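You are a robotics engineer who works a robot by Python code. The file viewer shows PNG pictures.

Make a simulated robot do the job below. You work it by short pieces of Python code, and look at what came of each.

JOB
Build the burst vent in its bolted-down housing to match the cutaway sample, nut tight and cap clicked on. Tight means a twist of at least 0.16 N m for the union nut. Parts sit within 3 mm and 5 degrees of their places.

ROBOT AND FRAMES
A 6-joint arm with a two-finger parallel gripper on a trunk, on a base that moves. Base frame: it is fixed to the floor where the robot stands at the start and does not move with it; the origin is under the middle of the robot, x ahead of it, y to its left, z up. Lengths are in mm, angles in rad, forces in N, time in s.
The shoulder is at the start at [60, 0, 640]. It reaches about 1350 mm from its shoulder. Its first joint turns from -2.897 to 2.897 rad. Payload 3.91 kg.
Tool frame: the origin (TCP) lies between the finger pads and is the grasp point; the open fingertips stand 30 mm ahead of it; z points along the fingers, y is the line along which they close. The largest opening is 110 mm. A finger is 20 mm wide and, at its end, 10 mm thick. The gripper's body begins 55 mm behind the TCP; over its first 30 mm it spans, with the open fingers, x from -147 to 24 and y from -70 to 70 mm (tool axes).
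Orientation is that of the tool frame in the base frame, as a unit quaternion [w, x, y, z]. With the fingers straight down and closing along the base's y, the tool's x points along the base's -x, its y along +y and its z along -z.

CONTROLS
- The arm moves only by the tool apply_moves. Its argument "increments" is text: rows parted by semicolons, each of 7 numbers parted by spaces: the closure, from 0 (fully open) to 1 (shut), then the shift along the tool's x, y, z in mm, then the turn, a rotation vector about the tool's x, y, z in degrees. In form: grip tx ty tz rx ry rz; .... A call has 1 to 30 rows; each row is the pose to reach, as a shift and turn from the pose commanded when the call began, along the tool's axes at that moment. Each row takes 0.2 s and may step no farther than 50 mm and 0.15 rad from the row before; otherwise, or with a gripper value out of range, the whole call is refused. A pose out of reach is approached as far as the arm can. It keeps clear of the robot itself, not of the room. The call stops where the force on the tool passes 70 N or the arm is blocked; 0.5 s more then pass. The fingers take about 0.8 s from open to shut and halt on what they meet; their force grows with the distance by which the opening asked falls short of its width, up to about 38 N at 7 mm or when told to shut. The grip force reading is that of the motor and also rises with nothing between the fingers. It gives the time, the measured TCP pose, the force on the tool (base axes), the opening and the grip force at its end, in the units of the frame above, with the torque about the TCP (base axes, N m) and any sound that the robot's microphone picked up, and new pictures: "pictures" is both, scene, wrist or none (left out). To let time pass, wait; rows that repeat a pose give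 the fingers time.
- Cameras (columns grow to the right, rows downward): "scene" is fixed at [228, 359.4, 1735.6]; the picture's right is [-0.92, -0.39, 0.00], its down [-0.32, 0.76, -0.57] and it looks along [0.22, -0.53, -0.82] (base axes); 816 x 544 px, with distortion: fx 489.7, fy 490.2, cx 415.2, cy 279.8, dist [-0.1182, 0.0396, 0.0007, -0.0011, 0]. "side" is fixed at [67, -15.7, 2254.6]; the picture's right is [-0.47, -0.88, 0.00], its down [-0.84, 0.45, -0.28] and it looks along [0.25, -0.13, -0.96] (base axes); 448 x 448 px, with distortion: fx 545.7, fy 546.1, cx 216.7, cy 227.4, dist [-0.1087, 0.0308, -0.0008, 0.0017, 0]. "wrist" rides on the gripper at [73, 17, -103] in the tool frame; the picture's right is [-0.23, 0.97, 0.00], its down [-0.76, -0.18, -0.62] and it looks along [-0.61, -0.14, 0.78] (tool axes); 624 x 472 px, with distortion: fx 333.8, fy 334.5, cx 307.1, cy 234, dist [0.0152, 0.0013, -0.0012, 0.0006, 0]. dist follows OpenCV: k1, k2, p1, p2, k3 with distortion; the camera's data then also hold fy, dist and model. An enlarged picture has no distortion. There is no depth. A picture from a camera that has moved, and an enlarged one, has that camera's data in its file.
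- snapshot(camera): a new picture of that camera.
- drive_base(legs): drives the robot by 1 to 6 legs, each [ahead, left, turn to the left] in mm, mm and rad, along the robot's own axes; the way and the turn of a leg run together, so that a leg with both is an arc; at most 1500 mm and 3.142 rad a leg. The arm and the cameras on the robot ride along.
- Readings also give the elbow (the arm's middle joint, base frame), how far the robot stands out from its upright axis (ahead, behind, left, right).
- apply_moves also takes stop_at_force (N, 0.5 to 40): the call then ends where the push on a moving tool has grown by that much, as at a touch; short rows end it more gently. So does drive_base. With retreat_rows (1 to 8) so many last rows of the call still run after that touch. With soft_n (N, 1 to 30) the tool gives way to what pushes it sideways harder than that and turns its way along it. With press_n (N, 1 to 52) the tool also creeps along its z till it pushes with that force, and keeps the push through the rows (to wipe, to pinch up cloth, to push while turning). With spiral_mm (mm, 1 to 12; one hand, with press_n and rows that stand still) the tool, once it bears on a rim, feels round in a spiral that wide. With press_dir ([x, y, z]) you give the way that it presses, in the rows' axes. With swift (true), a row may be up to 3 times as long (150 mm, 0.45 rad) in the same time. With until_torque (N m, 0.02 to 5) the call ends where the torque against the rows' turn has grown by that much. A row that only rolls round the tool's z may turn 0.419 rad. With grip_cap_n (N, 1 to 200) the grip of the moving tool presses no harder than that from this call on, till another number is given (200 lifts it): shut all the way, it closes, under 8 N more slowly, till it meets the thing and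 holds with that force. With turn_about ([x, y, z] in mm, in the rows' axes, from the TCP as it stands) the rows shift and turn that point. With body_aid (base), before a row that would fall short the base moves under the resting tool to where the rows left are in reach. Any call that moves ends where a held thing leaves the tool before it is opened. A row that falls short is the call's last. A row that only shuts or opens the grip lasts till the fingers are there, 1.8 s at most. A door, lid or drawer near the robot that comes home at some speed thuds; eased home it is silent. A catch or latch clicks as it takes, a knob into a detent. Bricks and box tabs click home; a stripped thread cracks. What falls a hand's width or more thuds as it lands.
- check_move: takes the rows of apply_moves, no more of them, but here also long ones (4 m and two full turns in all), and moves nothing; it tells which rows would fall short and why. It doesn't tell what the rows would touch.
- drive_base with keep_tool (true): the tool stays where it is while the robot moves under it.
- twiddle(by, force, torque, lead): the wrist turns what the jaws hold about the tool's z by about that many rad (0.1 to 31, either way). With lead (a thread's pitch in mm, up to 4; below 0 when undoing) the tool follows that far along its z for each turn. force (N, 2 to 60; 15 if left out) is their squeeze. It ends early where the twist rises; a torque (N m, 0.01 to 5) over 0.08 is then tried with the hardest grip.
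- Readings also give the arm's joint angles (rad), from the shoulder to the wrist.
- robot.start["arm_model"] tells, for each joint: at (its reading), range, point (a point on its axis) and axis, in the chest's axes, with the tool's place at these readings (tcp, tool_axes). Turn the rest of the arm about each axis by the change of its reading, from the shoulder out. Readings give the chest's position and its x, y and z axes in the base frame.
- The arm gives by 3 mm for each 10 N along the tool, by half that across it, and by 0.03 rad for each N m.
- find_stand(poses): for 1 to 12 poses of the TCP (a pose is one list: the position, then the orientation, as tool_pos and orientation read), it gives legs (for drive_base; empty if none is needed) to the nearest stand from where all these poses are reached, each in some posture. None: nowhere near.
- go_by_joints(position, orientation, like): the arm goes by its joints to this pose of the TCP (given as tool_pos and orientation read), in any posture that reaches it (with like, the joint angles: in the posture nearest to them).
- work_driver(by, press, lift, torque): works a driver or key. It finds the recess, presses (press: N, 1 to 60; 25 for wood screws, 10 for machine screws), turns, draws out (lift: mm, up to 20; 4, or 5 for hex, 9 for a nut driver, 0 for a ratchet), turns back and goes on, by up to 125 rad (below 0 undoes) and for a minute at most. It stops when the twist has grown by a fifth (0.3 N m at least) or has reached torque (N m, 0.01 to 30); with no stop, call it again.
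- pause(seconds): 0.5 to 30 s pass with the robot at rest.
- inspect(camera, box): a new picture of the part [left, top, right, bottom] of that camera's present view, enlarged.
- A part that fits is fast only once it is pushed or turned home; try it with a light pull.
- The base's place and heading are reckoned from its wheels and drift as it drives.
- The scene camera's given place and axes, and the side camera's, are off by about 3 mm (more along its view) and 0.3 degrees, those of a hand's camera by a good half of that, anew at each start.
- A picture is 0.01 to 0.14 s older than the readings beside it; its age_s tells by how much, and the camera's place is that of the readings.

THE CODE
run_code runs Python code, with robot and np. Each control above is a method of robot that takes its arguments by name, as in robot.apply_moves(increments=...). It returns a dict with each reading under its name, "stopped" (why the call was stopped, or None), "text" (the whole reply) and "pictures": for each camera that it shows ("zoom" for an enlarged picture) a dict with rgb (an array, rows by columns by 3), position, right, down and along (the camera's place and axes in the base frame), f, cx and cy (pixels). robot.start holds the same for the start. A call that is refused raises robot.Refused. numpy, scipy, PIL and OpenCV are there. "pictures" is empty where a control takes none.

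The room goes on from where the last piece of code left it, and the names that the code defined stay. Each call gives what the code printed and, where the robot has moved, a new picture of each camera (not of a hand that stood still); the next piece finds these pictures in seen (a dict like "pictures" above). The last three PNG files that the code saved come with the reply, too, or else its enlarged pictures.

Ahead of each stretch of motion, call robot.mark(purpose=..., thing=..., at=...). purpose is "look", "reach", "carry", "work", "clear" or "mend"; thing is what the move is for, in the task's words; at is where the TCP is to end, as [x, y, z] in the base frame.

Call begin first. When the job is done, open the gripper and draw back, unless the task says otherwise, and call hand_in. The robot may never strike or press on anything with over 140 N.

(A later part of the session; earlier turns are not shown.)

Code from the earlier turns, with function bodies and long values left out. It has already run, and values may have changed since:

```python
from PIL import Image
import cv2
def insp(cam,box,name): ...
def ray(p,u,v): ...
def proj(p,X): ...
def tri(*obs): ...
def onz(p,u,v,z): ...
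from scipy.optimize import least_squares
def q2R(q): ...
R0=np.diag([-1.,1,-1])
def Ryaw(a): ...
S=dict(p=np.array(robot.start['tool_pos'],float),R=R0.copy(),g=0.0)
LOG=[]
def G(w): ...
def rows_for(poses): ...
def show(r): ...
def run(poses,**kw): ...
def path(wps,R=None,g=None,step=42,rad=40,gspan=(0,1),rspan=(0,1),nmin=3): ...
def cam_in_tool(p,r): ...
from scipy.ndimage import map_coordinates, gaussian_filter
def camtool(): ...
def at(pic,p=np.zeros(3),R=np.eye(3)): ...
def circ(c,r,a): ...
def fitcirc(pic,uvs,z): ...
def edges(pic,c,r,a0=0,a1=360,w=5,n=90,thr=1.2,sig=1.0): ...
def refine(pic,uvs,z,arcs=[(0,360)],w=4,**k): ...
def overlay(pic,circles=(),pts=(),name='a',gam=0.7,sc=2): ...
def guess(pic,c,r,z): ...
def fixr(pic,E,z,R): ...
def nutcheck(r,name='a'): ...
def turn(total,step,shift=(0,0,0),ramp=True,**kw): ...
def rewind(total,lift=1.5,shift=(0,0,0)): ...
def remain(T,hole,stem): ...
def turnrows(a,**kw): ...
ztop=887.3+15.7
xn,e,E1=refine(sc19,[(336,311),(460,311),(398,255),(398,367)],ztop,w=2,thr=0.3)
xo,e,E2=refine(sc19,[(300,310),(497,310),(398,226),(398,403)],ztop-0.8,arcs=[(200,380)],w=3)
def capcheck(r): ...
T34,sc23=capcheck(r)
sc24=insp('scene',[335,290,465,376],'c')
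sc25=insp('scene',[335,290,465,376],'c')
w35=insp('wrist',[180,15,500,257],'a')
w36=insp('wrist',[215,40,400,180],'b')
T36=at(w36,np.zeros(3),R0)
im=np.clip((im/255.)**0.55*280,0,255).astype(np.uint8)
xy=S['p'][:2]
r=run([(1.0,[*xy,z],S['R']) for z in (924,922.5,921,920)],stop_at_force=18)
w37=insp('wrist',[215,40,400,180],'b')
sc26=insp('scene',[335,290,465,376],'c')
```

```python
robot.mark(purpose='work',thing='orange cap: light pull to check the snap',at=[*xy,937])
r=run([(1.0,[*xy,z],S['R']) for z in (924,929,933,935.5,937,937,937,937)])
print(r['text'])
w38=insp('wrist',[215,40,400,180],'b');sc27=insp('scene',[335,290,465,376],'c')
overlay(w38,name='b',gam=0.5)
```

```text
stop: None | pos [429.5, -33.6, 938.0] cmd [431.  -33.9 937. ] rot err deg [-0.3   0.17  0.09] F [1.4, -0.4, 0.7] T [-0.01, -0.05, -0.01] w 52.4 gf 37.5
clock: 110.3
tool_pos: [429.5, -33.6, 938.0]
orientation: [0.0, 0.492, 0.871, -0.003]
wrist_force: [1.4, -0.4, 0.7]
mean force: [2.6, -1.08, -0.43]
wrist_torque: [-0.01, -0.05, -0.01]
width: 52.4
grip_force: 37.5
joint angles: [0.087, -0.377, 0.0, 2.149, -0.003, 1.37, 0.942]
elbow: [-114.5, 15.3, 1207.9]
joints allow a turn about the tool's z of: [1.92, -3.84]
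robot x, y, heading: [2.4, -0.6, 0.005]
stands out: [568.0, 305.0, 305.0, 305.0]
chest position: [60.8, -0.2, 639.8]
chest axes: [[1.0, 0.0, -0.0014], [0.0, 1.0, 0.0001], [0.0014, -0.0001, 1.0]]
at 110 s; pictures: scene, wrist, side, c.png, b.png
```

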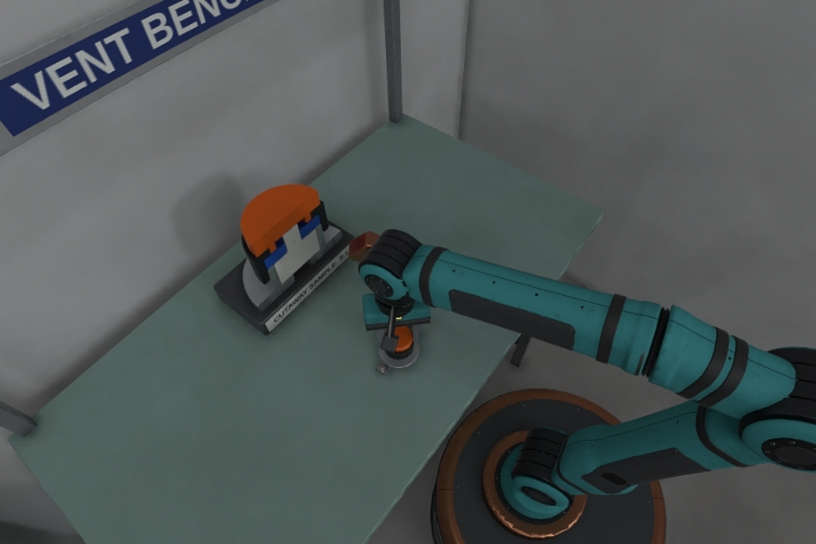

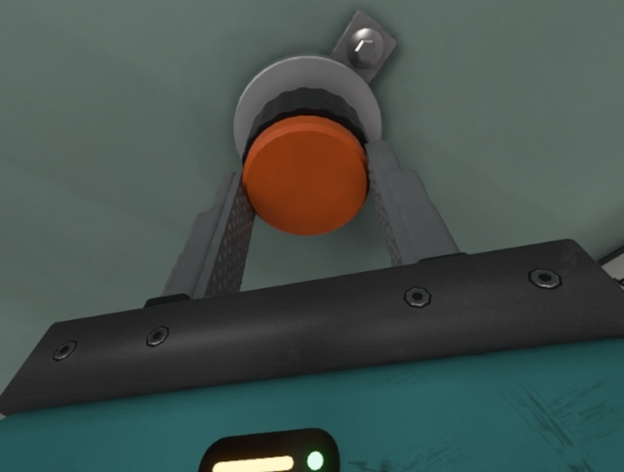

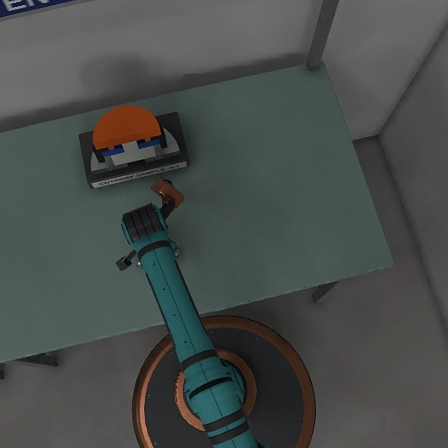

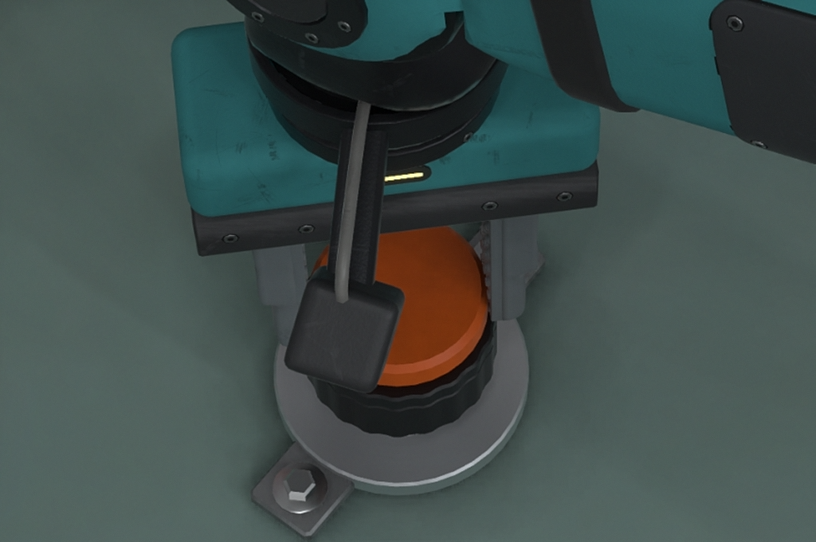

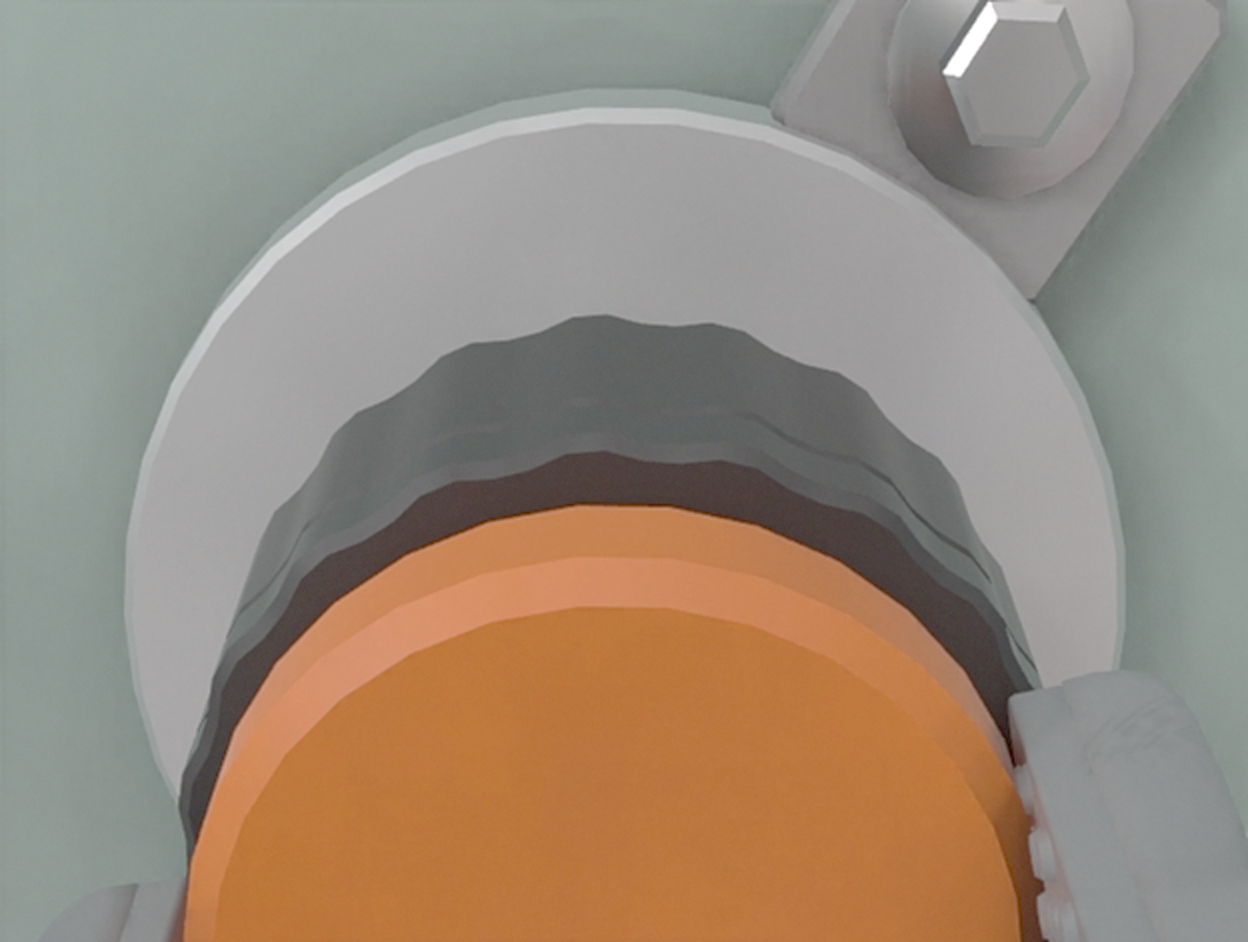

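```python
robot.mark(purpose='mend',thing='orange cap: lift clear to press it again',at=[*xy,950])
r=run([(1.0,[*xy,z],S['R']) for z in (938,939.2,941,944,947.5,950)],stop_at_force=3)
print(r['text'])
w39=insp('wrist',[205,100,410,255],'a');T39=at(w39,np.zeros(3),R0)
x,e,Ea=refine(T39,guess(T39,(-1.3,-0.78),25.45,-19.5),-19.5,arcs=[(60,290)],w=3);print('cap',x,e)
T40,sc28=capcheck(r)
```

```text
stop: None | pos [429.1, -32.6, 950.6] cmd [431.  -33.9 950. ] rot err deg [-0.13  0.47  0.09] F [-0.5, 0.5, 0.6] T [-0.03, -0.03, 0.01] w 52.4 gf 37.5
clock: 112.0
tool_pos: [429.1, -32.6, 950.6]
orientation: [-0.003, 0.492, 0.871, -0.003]
wrist_force: [-0.5, 0.5, 0.6]
wrist_torque: [-0.03, -0.03, 0.01]
width: 52.4
grip_force: 37.5
joint angles: [0.086, -0.377, 0.0, 2.128, -0.002, 1.396, 0.942]
elbow: [-114.9, 14.2, 1209.9]
joints allow a turn about the tool's z of: [1.92, -3.84]
robot x, y, heading: [2.4, -0.6, 0.005]
stands out: [568.0, 305.0, 305.0, 305.0]
chest position: [60.6, -0.1, 639.8]
chest axes: [[1.0, 0.0, -0.0012], [0.0, 1.0, 0.0], [0.0012, 0.0, 1.0]]
cap [-1.25718401 -0.78400557 25.46130916] 0.04161469113142257
flange [-0.21 -0.54 39.99]
scene cap - nut [-0.38  0.93] 0.050604183881508585
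at 112 s; pictures: scene, wrist, side, a.png, b.png, c.png
```

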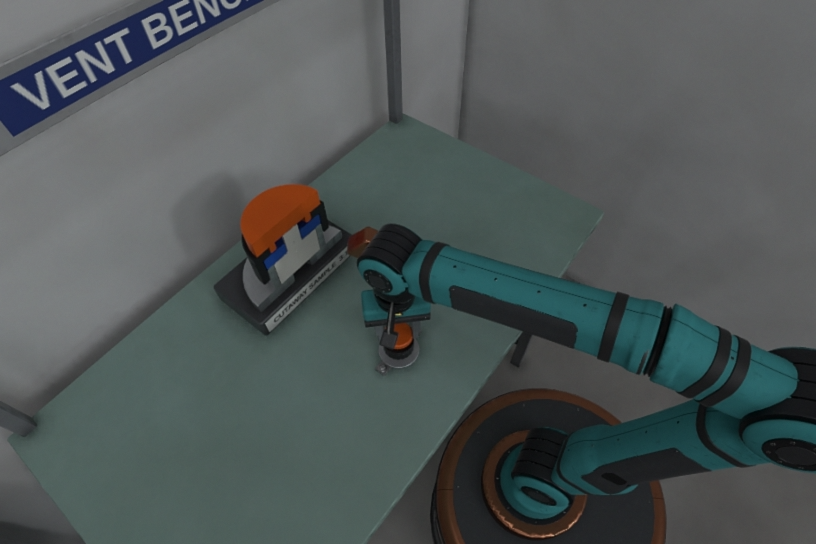

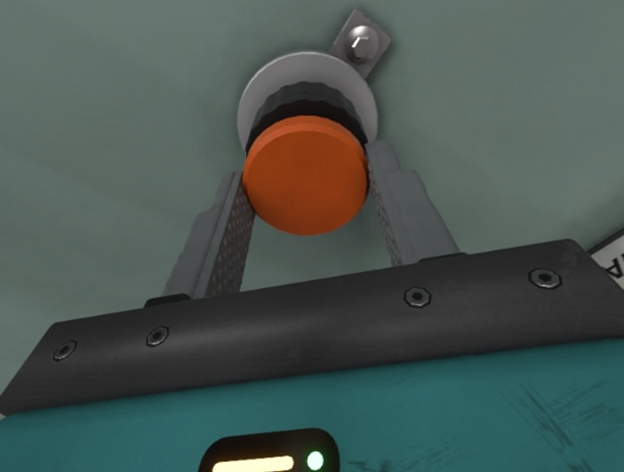

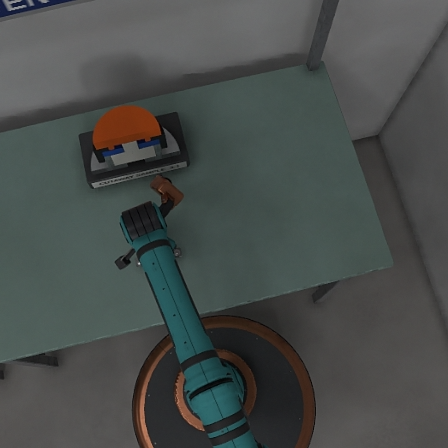

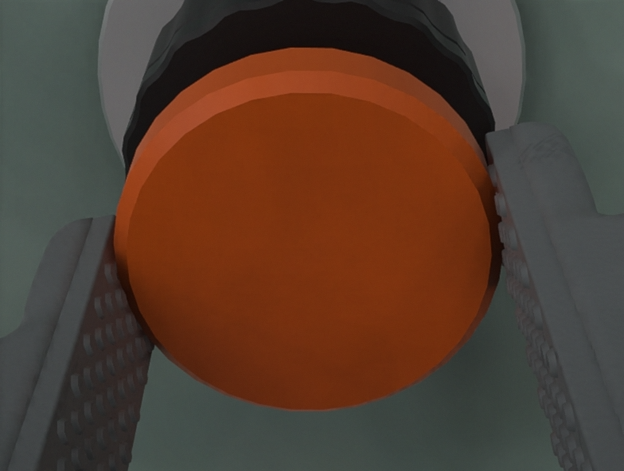

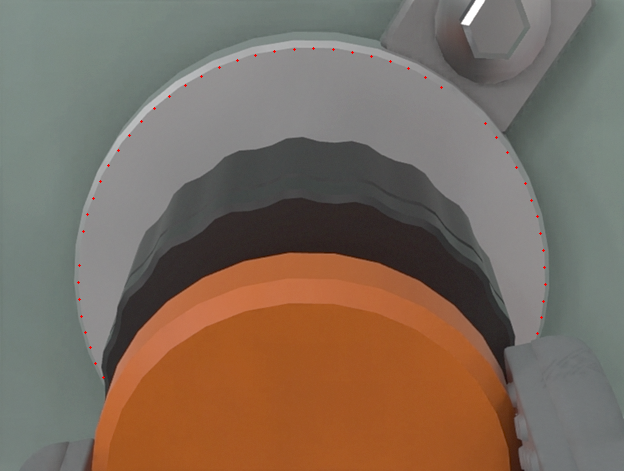

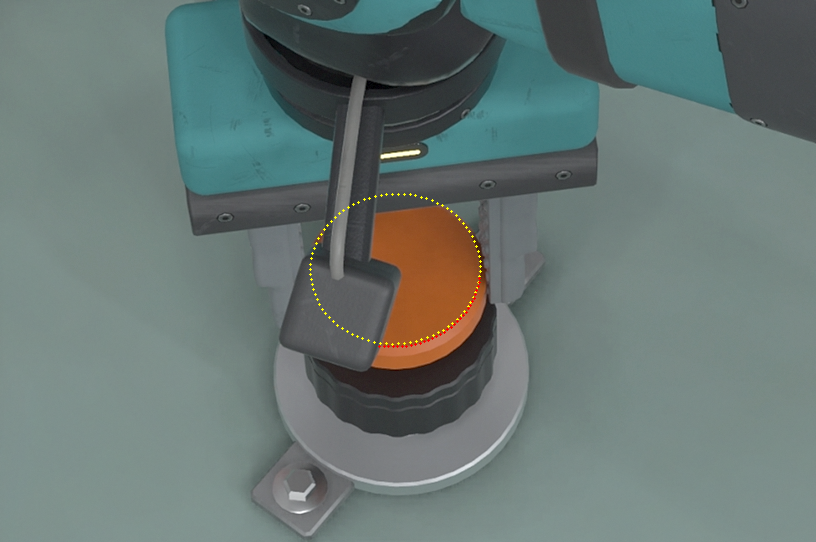

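```python
def sil(pic,name):
    T=at(pic,np.zeros(3),R0);im=gaussian_filter(pic['rgb'].astype(float),(0.8,0.8,0))
    # nut silhouette against the pale flange, and flange silhouette against the green bench
    L=im.mean(2);Gn=im[...,1]-0.5*(im[...,0]+im[...,2])
    def cross(v,thr,i0,i1):
        st=1 if i1>i0 else -1
        for i in range(i0,i1,st):
            if (v[i]-thr)*(v[i+st]-thr)<=0: return i+st*(thr-v[i])/(v[i+st]-v[i]+1e-9)
    F=[]
    for y in range(150,330,3):
        for i0,i1 in ((20,200),(610,450)):
            thr=0.5*(Gn[y,i0]+(-3));x=cross(Gn[y],thr,i0,i1)
            if x: F.append((x,y))
    F=np.array(F)
    def res(p):
        P=np.array([onz(T,u_,v_,p[2]) for u_,v_ in F])[:,:2];return np.linalg.norm(P-p[:2],axis=1)-40.5
    f=least_squares(res,[0,0,-70],loss='soft_l1',f_scale=0.1)
    return T,f.x
def nutfit(pic,z0):
    T=at(pic,np.zeros(3),R0)
    best=None
    E=edges(T,[-1.3,-0.7,z0],29.4,110,235,w=7,n=160,thr=0.8)
    P=np.array([onz(T,u_,v_,z0) for u_,v_ in E])[:,:2]
    def res(p):
        d=P-p[:2];a=np.arctan2(d[:,1],d[:,0]);return np.linalg.norm(d,axis=1)-29.4-p[2]*np.cos(N*a)-p[3]*np.sin(N*a)
    for N in range(18,26):
        f=least_squares(res,[-1.3,-0.7,0,0],loss='cauchy',f_scale=0.08)
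        if best is None or f.cost<best[0]: best=(f.cost,N,f.x.round(2))
    return best
for nm,pic,z in [('mouth',T34,941.8),('23N',w36,936.2),('37N',w37,936.1),('pulled',w38,938.0),('clear',T40,950.6)]:
    print(nm,z,sil(pic,nm)[1].round(2),nutfit(pic,-15.5-(z-919.6)))
for nm,sc,z in [('5N',sc24,937.7),('23N',sc25,936.2),('37N',sc26,936.1),('pulled',sc27,938.0)]:
    zcap=ztop+(15.5+z-919.6)-19.5
    xc,e,E3=refine(sc,guess(sc,xo,25.4,zcap),zcap,arcs=[(100,200)],w=3)
    P=np.array([onz(sc,u_,v_,zcap) for u_,v_ in E3])[:,:2];print(nm,(least_squares(lambda x:np.linalg.norm(P-x,axis=1)-25.4,xn[:2]).x-xo[:2]).round(2),round(e,2))
```

```text
mouth 941.8 [ -1.02  -0.96 -80.21] (np.float64(0.5443654059817095), 20, array([-1.37, -0.82, -0.33, -0.05]))
23N 936.2 [ -1.52  -0.73 -73.  ] (np.float64(0.4986301995897886), 20, array([-1.25, -0.54, -0.35, -0.05]))
37N 936.1 [ -1.54  -0.77 -73.  ] (np.float64(0.4905843665228677), 20, array([-1.23, -0.53, -0.35, -0.05]))
pulled 938.0 [ -0.96  -0.42 -75.24] (np.float64(0.6012471511514125), 20, array([-0.9 , -0.36, -0.34, -0.05]))
clear 950.6 [ -0.41  -0.67 -87.3 ] (np.float64(1.1568754895875057), 21, array([-0.97, -0.55, -0.31, -0.01]))
5N [-0.36  0.12] 0.14
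23N [-0.15  0.15] 0.18
37N [-0.2   0.22] 0.15
pulled [-0.44  0.21] 0.13
at 112 s; pictures: none, as the robot has not moved
```

```python
xy=np.array([431.6,-34.3])
robot.mark(purpose='work',thing='orange cap: press on until it clicks',at=[*xy,935.5])
def state(r):
    w=insp('wrist',[215,40,400,180],'b');z=r['tool_pos'][2]
    print('flange',sil(w,'')[1].round(2),'nut',nutfit(w,-15.5-(z-919.6))[2][:2]);return w
r=run([(1.0,[*xy,z],S['R']) for z in (948,945,942.5,940.5,938.7,937,935.5,934,932.5)],stop_at_force=14)
print(r['text']);w41=state(r)
```

```text
stop: None | pos [430.7, -34.3, 937.7] cmd [431.6 -34.3 932.5] rot err deg [-0.13  0.47  0.09] F [-2.4, -0.1, 10.6] T [-0.02, 0.09, 0.0] w 52.4 gf 38.0
clock: 114.3
tool_pos: [430.7, -34.3, 937.7]
orientation: [-0.003, 0.492, 0.871, -0.003]
wrist_force: [-2.4, -0.1, 10.6]
wrist_torque: [-0.02, 0.09, 0.0]
width: 52.4
grip_force: 38.0
joint angles: [0.089, -0.374, 0.0, 2.15, -0.002, 1.368, 0.939]
elbow: [-112.7, 16.5, 1209.7]
joints allow a turn about the tool's z of: [1.92, -3.84]
robot x, y, heading: [2.4, -0.6, 0.005]
stands out: [568.0, 305.0, 305.0, 305.0]
chest position: [60.4, -0.1, 639.9]
chest axes: [[1.0, 0.0, -0.0007], [0.0, 1.0, 0.0], [0.0007, 0.0, 1.0]]
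flange [ -1.36  -0.26 -74.2 ] nut [-1.08 -0.29]
at 114 s; pictures: scene, wrist, side, b.png
```

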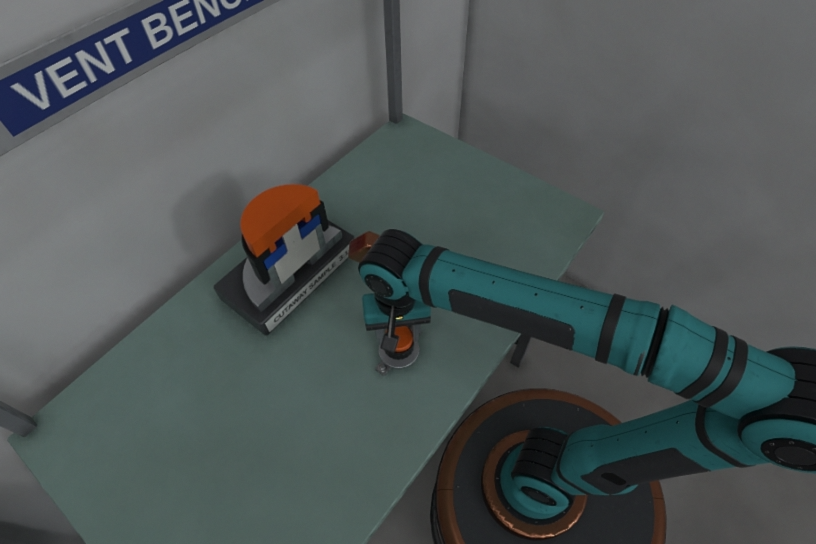

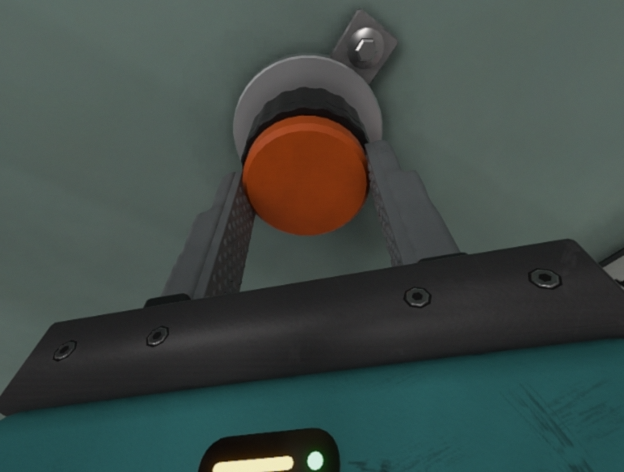

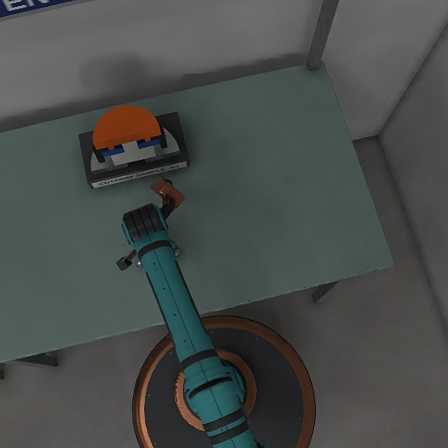

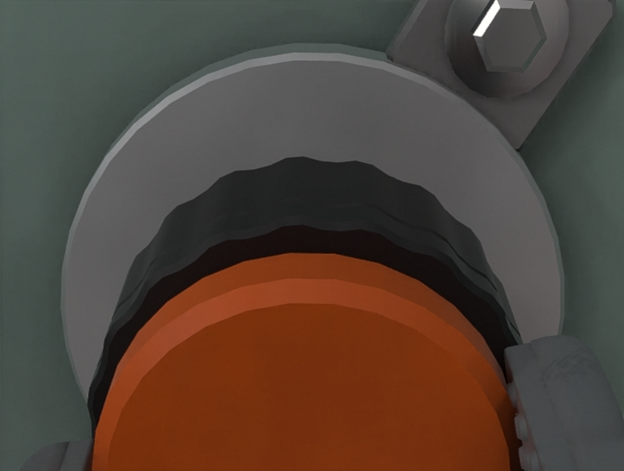

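```python
def scst(z=937.7):
    sc=insp('scene',[335,290,465,376],'c')
    return sc,scfit(sc,z)
def scfit(sc,z=937.7):
    # lower silhouette of the cap against the dark nut
    zc_=ztop+(15.5+z-919.6)-19.5-10
    E=edges(sc,[xo[0],xo[1],zc_],27.3,118,185,w=5,n=120,thr=3)
    P=np.array([onz(sc,u_,v_,zc_) for u_,v_ in E])[:,:2]
    c=least_squares(lambda x:np.linalg.norm(P-x,axis=1)-27.3,xn[:2],loss='soft_l1',f_scale=0.1).x-xo[:2]
    d=np.array([-0.245,0.478]);return 'sink %.2f side %.2f'%(c@d/(d@d),c@np.array([0.89,0.456]))
for nm,sc in [('5N',sc24),('23N',sc25),('37N',sc26),('pulled',sc27)]: print(nm,scfit(sc))
print('now',scst()[1])
xy=np.array([431.4,-34.3])
r=run([(1.0,[*xy,z],S['R']) for z in (931.7,930.8,930,929.5)])
print(r['text']);w42=state(r);print(scst()[1])
```

```text
5N sink 1.01 side -0.32
23N sink 2.08 side -0.12
37N sink 2.29 side -0.13
pulled sink 0.94 side -0.34
now sink 1.13 side -0.42
stop: None | pos [430.1, -31.6, 935.7] cmd [431.4 -34.3 929.5] rot err deg [-0.2   0.11 -0.06] F [2.3, -0.8, 13.4] T [-0.03, -0.11, -0.01] w 52.2 gf 37.7
clock: 115.1
tool_pos: [430.1, -31.6, 935.7]
orientation: [0.0, 0.493, 0.87, -0.002]
wrist_force: [2.3, -0.8, 13.4]
wrist_torque: [-0.03, -0.11, -0.01]
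width: 52.2
grip_force: 37.7
joint angles: [0.087, -0.375, 0.0, 2.152, -0.002, 1.363, 0.941]
elbow: [-113.0, 15.2, 1208.5]
joints allow a turn about the tool's z of: [1.92, -3.84]
robot x, y, heading: [2.4, -0.6, 0.005]
stands out: [568.0, 305.0, 305.0, 305.0]
chest position: [60.5, -0.2, 639.9]
chest axes: [[1.0, -0.0001, -0.0008], [0.0001, 1.0, 0.0001], [0.0008, -0.0001, 1.0]]
flange [ -1.54  -0.69 -72.97] nut [-1.51 -0.48]
sink 1.80 side -0.12
at 115 s; pictures: scene, wrist, side, b.png, c.png
```

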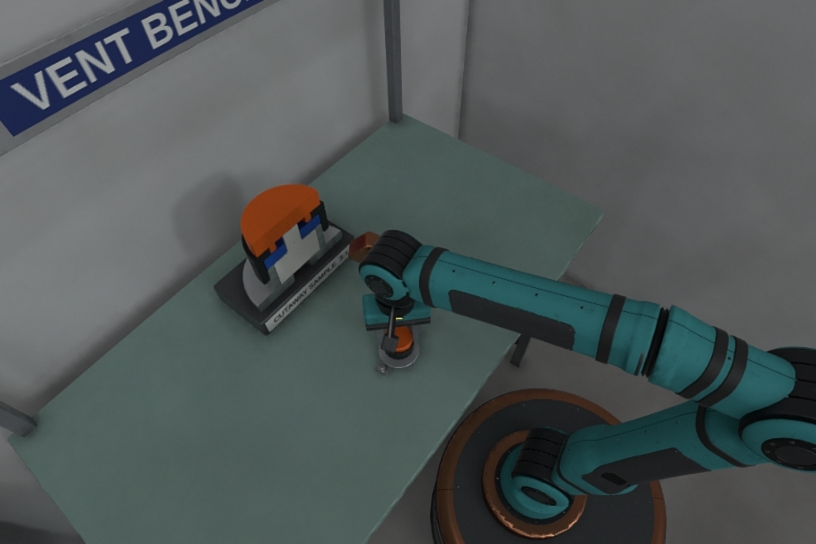

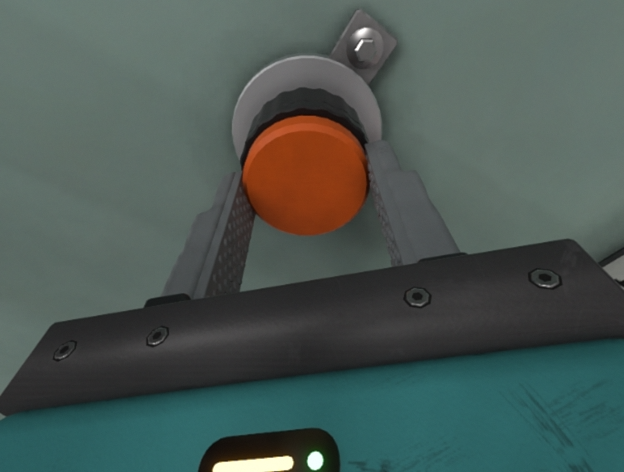

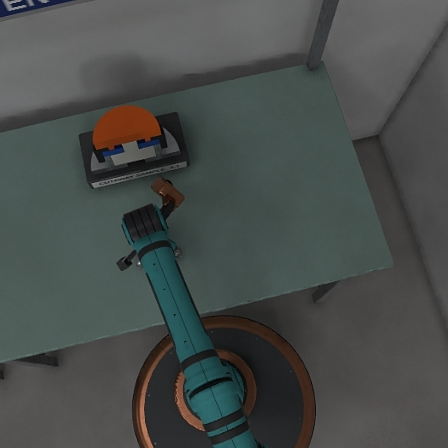

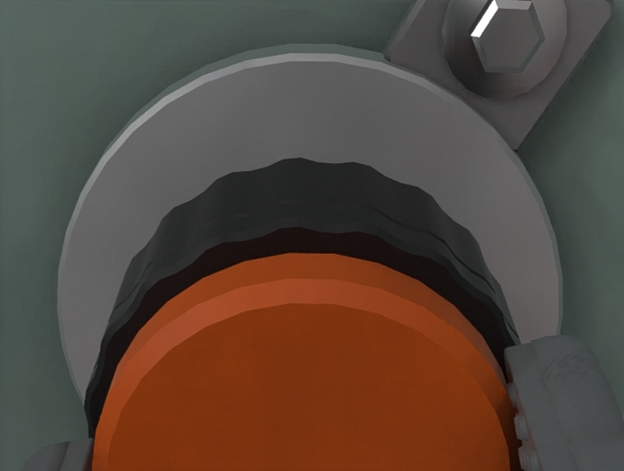

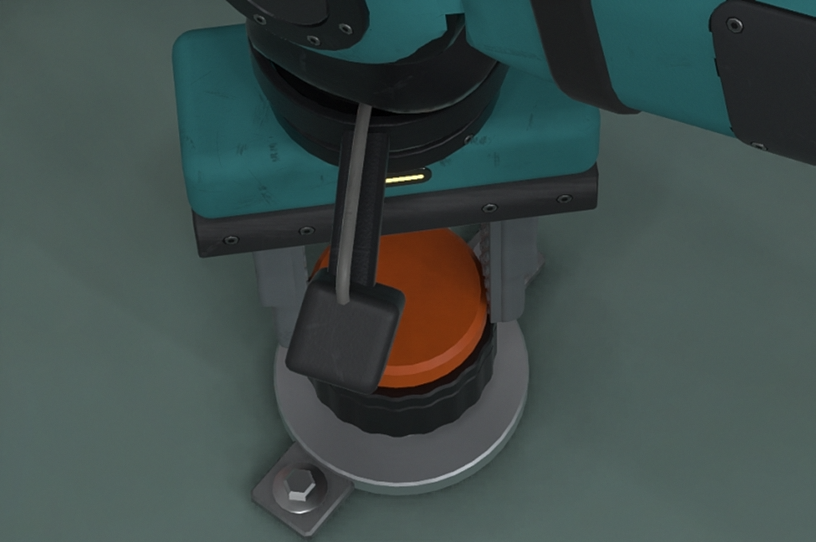

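```python
robot.mark(purpose='work',thing='orange cap: light pull to check the snap',at=[*xy,936])
xy=np.array([431.5,-34.3])
r=run([(1.0,[*xy,z],S['R']) for z in (931,932.5,933.8,934.7,935.3,935.3,935.3,935.3)])
print(r['text']);w43=state(r);print(scst()[1])
```

```text
stop: None | pos [430.7, -33.3, 937.4] cmd [431.5 -34.3 935.3] rot err deg [-0.09  0.31  0.09] F [-0.8, 0.5, 2.3] T [0.0, 0.01, 0.04] w 52.3 gf 38.3
clock: 116.8
tool_pos: [430.7, -33.3, 937.4]
orientation: [-0.002, 0.492, 0.871, -0.002]
wrist_force: [-0.8, 0.5, 2.3]
mean force: [-0.11, 0.38, 2.54]
wrist_torque: [0.0, 0.01, 0.04]
width: 52.3
grip_force: 38.3
joint angles: [0.089, -0.374, 0.0, 2.15, -0.002, 1.37, 0.939]
elbow: [-112.3, 18.7, 1209.3]
joints allow a turn about the tool's z of: [1.92, -3.84]
robot x, y, heading: [2.4, -0.6, 0.005]
stands out: [569.0, 305.0, 305.0, 305.0]
chest position: [60.6, -0.1, 639.8]
chest axes: [[1.0, 0.0, -0.0011], [0.0, 1.0, 0.0], [0.0011, 0.0, 1.0]]
flange [ -1.81  -0.43 -74.31] nut [-1.62 -0.48]
sink 0.28 side -0.19
at 117 s; pictures: scene, wrist, side, b.png, c.png
```

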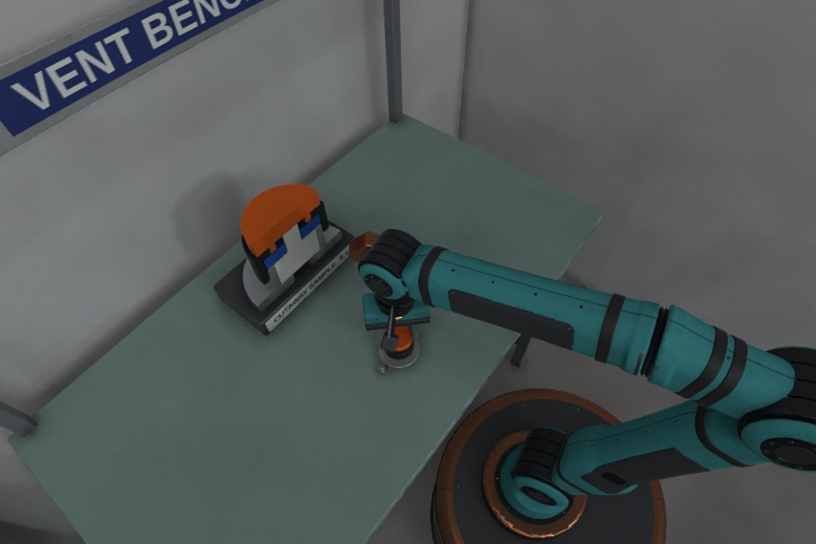

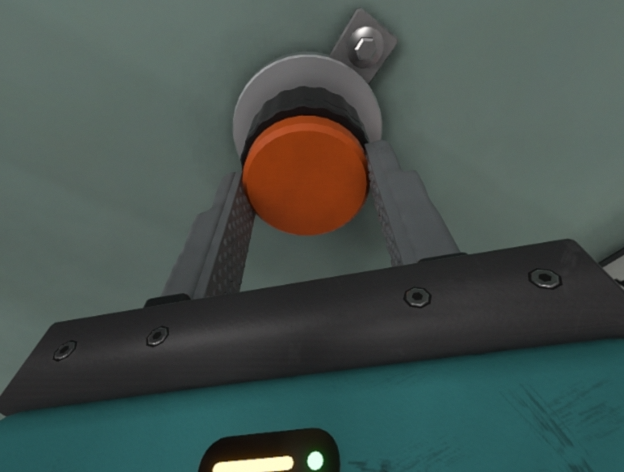

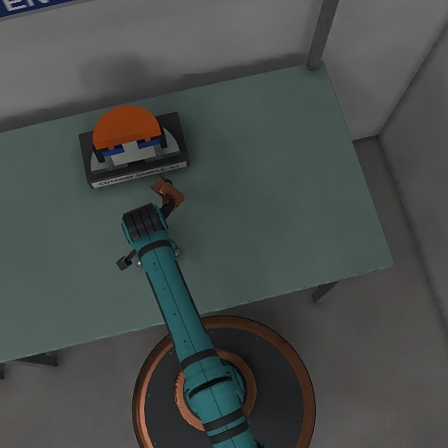

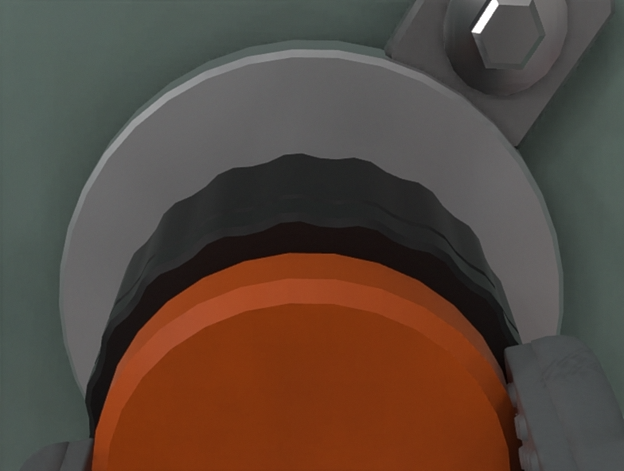

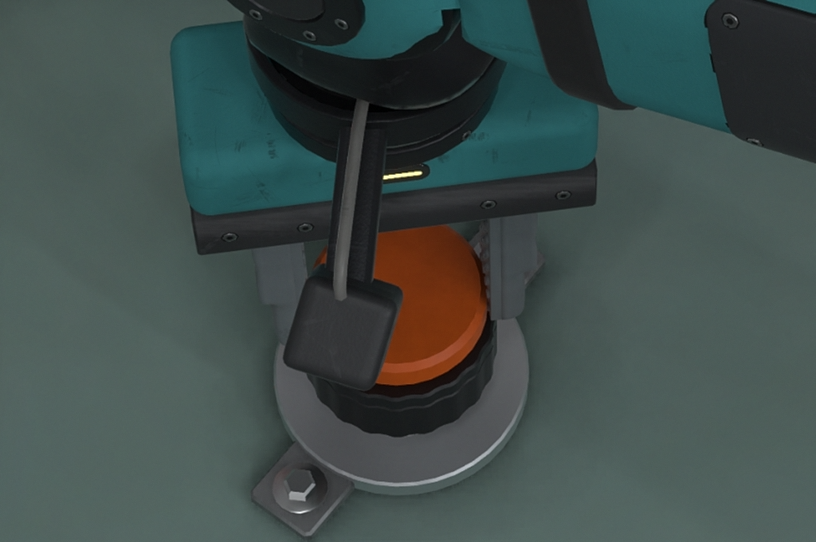

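```python
robot.mark(purpose='mend',thing='orange cap: grip higher so the fingertips clear the nut',at=[*xy,940])
r=run([(G(61),[*xy,935.3],S['R']),(G(61),[*xy,938],S['R']),(G(61),[*xy,940.2],S['R']),(G(61),[*xy,940.2],S['R']),(1.0,[*xy,940.2],S['R'])])
print(r['text'])
w44=insp('wrist',[205,100,410,255],'a');T44=at(w44,np.zeros(3),R0)
x,e,Ea=refine(T44,guess(T44,(-1.4,-0.78),25.45,-23),-23,arcs=[(60,290)],w=7);print('cap',x,e)
sc29,t=scst();print(t)
```

```text
stop: None | pos [430.7, -34.9, 942.2] cmd [431.5 -34.3 940.2] rot err deg [-0.24  0.27  0.09] F [-2.1, -3.8, 1.0] T [-0.1, 0.07, 0.01] w 52.2 gf 37.5
clock: 119.3
tool_pos: [430.7, -34.9, 942.2]
orientation: [-0.001, 0.492, 0.871, -0.003]
wrist_force: [-2.1, -3.8, 1.0]
mean force: [-0.74, -1.7, 0.24]
wrist_torque: [-0.1, 0.07, 0.01]
width: 52.2
grip_force: 37.5
joint angles: [0.089, -0.374, 0.0, 2.142, -0.003, 1.377, 0.941]
elbow: [-115.2, 14.3, 1213.4]
joints allow a turn about the tool's z of: [1.92, -3.84]
robot x, y, heading: [2.4, -0.6, 0.005]
stands out: [569.0, 305.0, 305.0, 305.0]
chest position: [60.6, -0.3, 639.8]
chest axes: [[1.0, -0.0001, -0.001], [0.0001, 1.0, 0.0003], [0.001, -0.0003, 1.0]]
heard: snap
cap [-2.01118622 -0.57921842 25.37556301] 0.039019777161534874
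sink 0.55 side -0.03
at 119 s; pictures: scene, wrist, side, a.png, c.png
```

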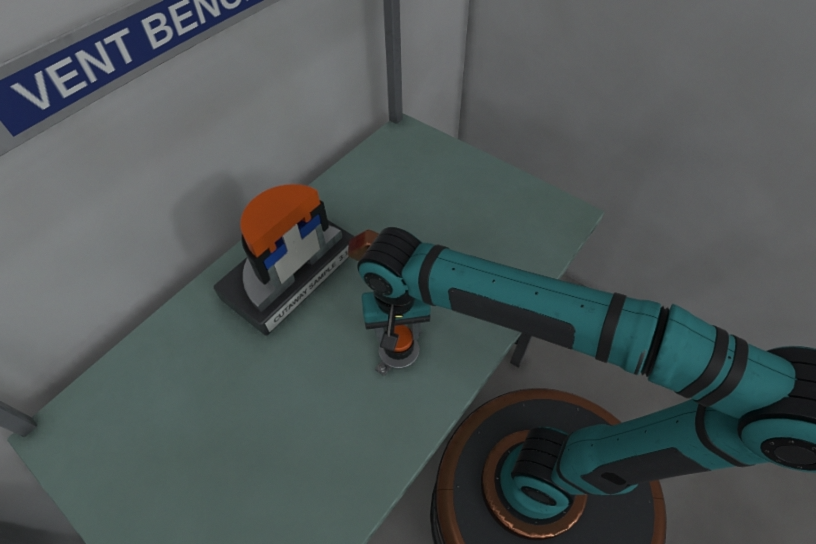

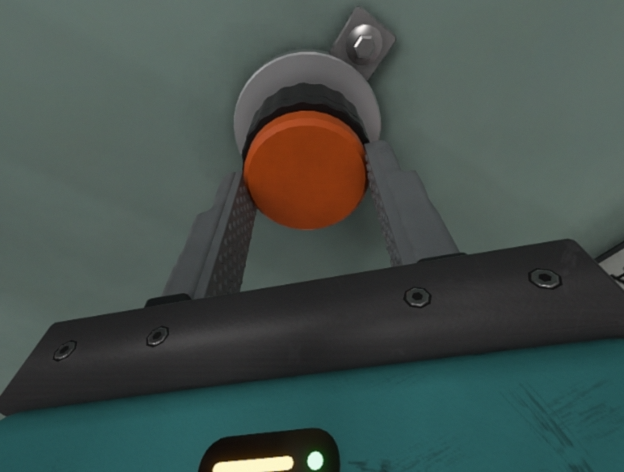

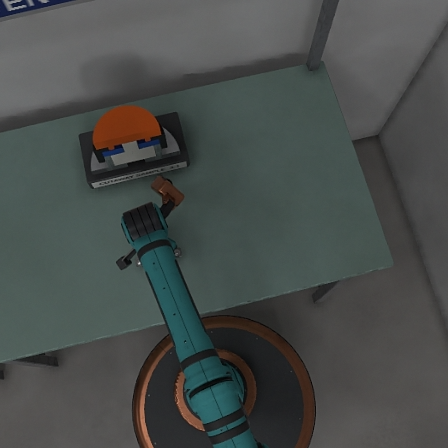

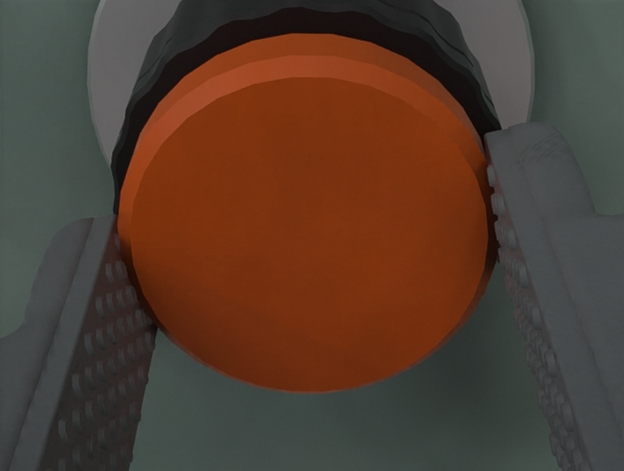

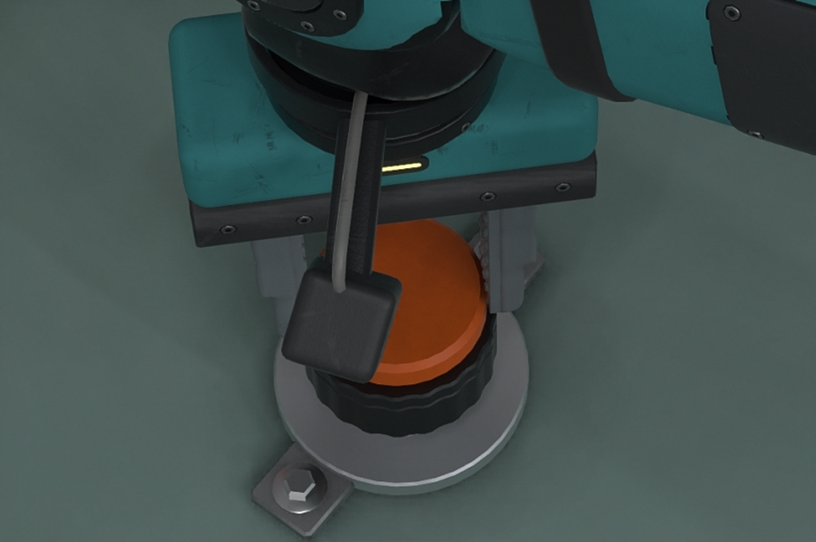

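```python
xy=np.array([431.3,-34.6])
robot.mark(purpose='work',thing='orange cap: press on until it clicks',at=[*xy,939])
r=run([(1.0,[*xy,z],S['R']) for z in (939,937.5,936,934.5,933,931.7,930.7,930)],stop_at_force=28)
print(r['text']);w45=state(r);sc30,t=scst();print(t)
w44=insp('wrist',[205,100,410,255],'a');T44=at(w44,np.zeros(3),R0)
x,e,Ea=refine(T44,guess(T44,(-2,-0.6),25.38,-23),-23,arcs=[(60,290)],w=5);print('cap',x,e)
```

```text
stop: None | pos [430.5, -34.9, 942.1] cmd [431.3 -34.6 930. ] rot err deg [-0.1   0.06  0.09] F [3.2, -2.2, 25.4] T [-0.07, 0.11, 0.0] w 52.0 gf 37.5
clock: 121.1
tool_pos: [430.5, -34.9, 942.1]
orientation: [0.0, 0.492, 0.871, -0.001]
wrist_force: [3.2, -2.2, 25.4]
wrist_torque: [-0.07, 0.11, 0.0]
width: 52.0
grip_force: 37.5
joint angles: [0.089, -0.375, 0.0, 2.143, -0.003, 1.374, 0.939]
elbow: [-115.1, 17.6, 1209.7]
joints allow a turn about the tool's z of: [1.92, -3.84]
robot x, y, heading: [2.4, -0.6, 0.005]
stands out: [568.0, 305.0, 305.0, 305.0]
chest position: [60.4, 0.3, 638.8]
chest axes: [[1.0, -0.0001, -0.0005], [0.0001, 1.0, 0.0001], [0.0005, -0.0001, 1.0]]
flange [ -2.2   -0.46 -77.83] nut [-1.79 -0.5 ]
sink 0.59 side -0.12
cap [-1.99703132 -0.55345986 25.37106936] 0.04169369746613498
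at 121 s; pictures: scene, wrist, side, b.png, c.png, a.png
```

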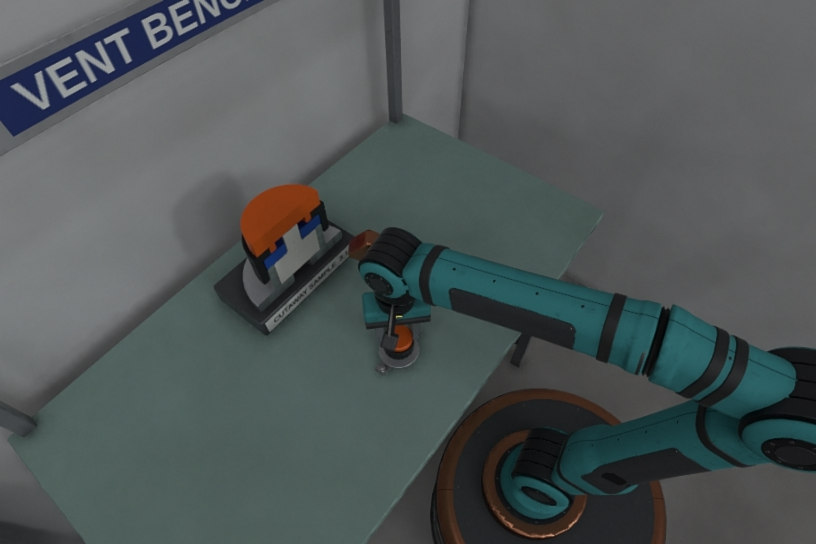

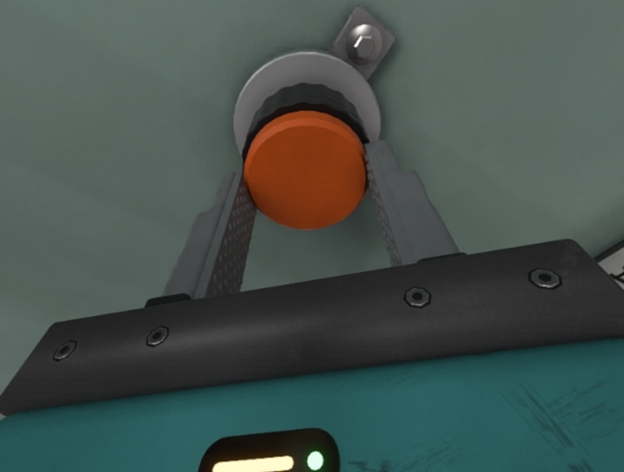

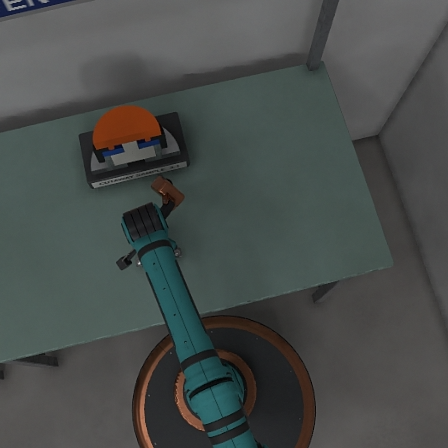

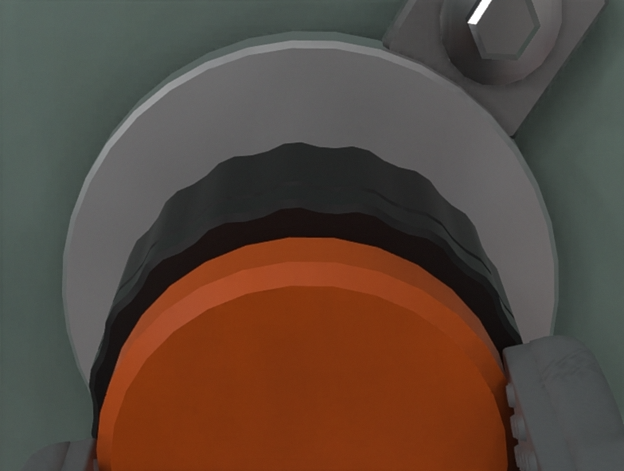

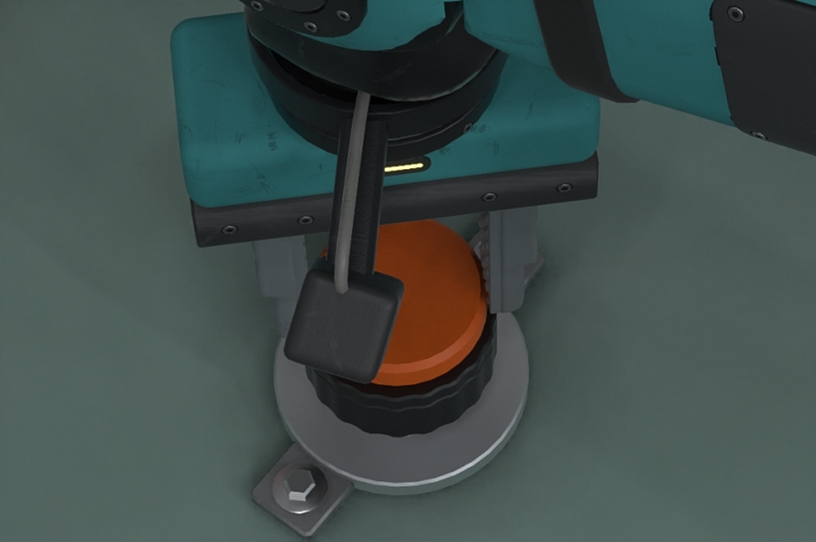

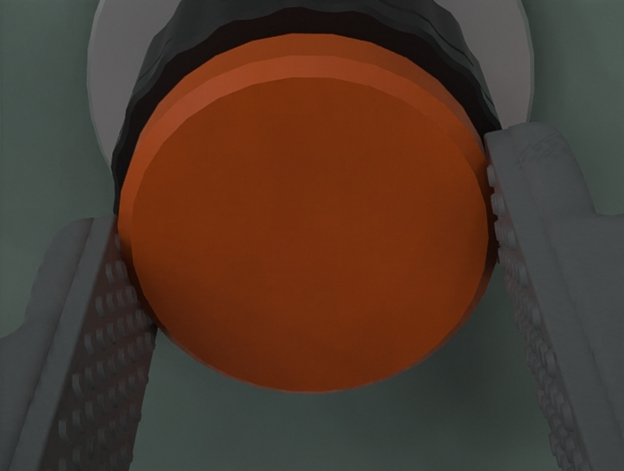

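```python
robot.mark(purpose='work',thing='orange cap: light pull to check the snap',at=[*xy,942.5])
r=run([(1.0,[*xy,z],S['R']) for z in (933,936.5,939,940.7,941.8,942.6,942.6,942.6,942.6)])
print(r['text']);w46=state(r);sc31,t=scst();print(t)
w44=insp('wrist',[205,100,410,255],'a');T44=at(w44,np.zeros(3),R0)
x,e,Ea=refine(T44,guess(T44,(-2,-0.6),25.38,-23),-23,arcs=[(60,290)],w=5);print('cap',x,e)
```

```text
stop: None | pos [430.6, -34.9, 942.2] cmd [431.3 -34.6 942.6] rot err deg [-0.2   0.11  0.09] F [3.2, -2.9, -7.6] T [-0.1, -0.08, -0.02] w 52.0 gf 37.6
clock: 123.0
tool_pos: [430.6, -34.9, 942.2]
orientation: [0.0, 0.492, 0.871, -0.002]
wrist_force: [3.2, -2.9, -7.6]
mean force: [2.03, -1.79, -8.05]
wrist_torque: [-0.1, -0.08, -0.02]
width: 52.0
grip_force: 37.6
joint angles: [0.089, -0.377, 0.0, 2.143, -0.003, 1.375, 0.939]
elbow: [-115.9, 17.1, 1208.5]
joints allow a turn about the tool's z of: [1.92, -3.84]
robot x, y, heading: [2.4, -0.6, 0.005]
stands out: [568.0, 305.0, 305.0, 305.0]
chest position: [60.4, -0.1, 639.0]
chest axes: [[1.0, 0.0, -0.0017], [0.0, 1.0, 0.0002], [0.0017, -0.0002, 1.0]]
flange [ -2.12  -0.48 -78.07] nut [-1.76 -0.5 ]
sink 0.53 side -0.08
cap [-1.99030175 -0.54620145 25.37019127] 0.041346506772824275
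at 123 s; pictures: scene, wrist, side, b.png, c.png, a.png
```

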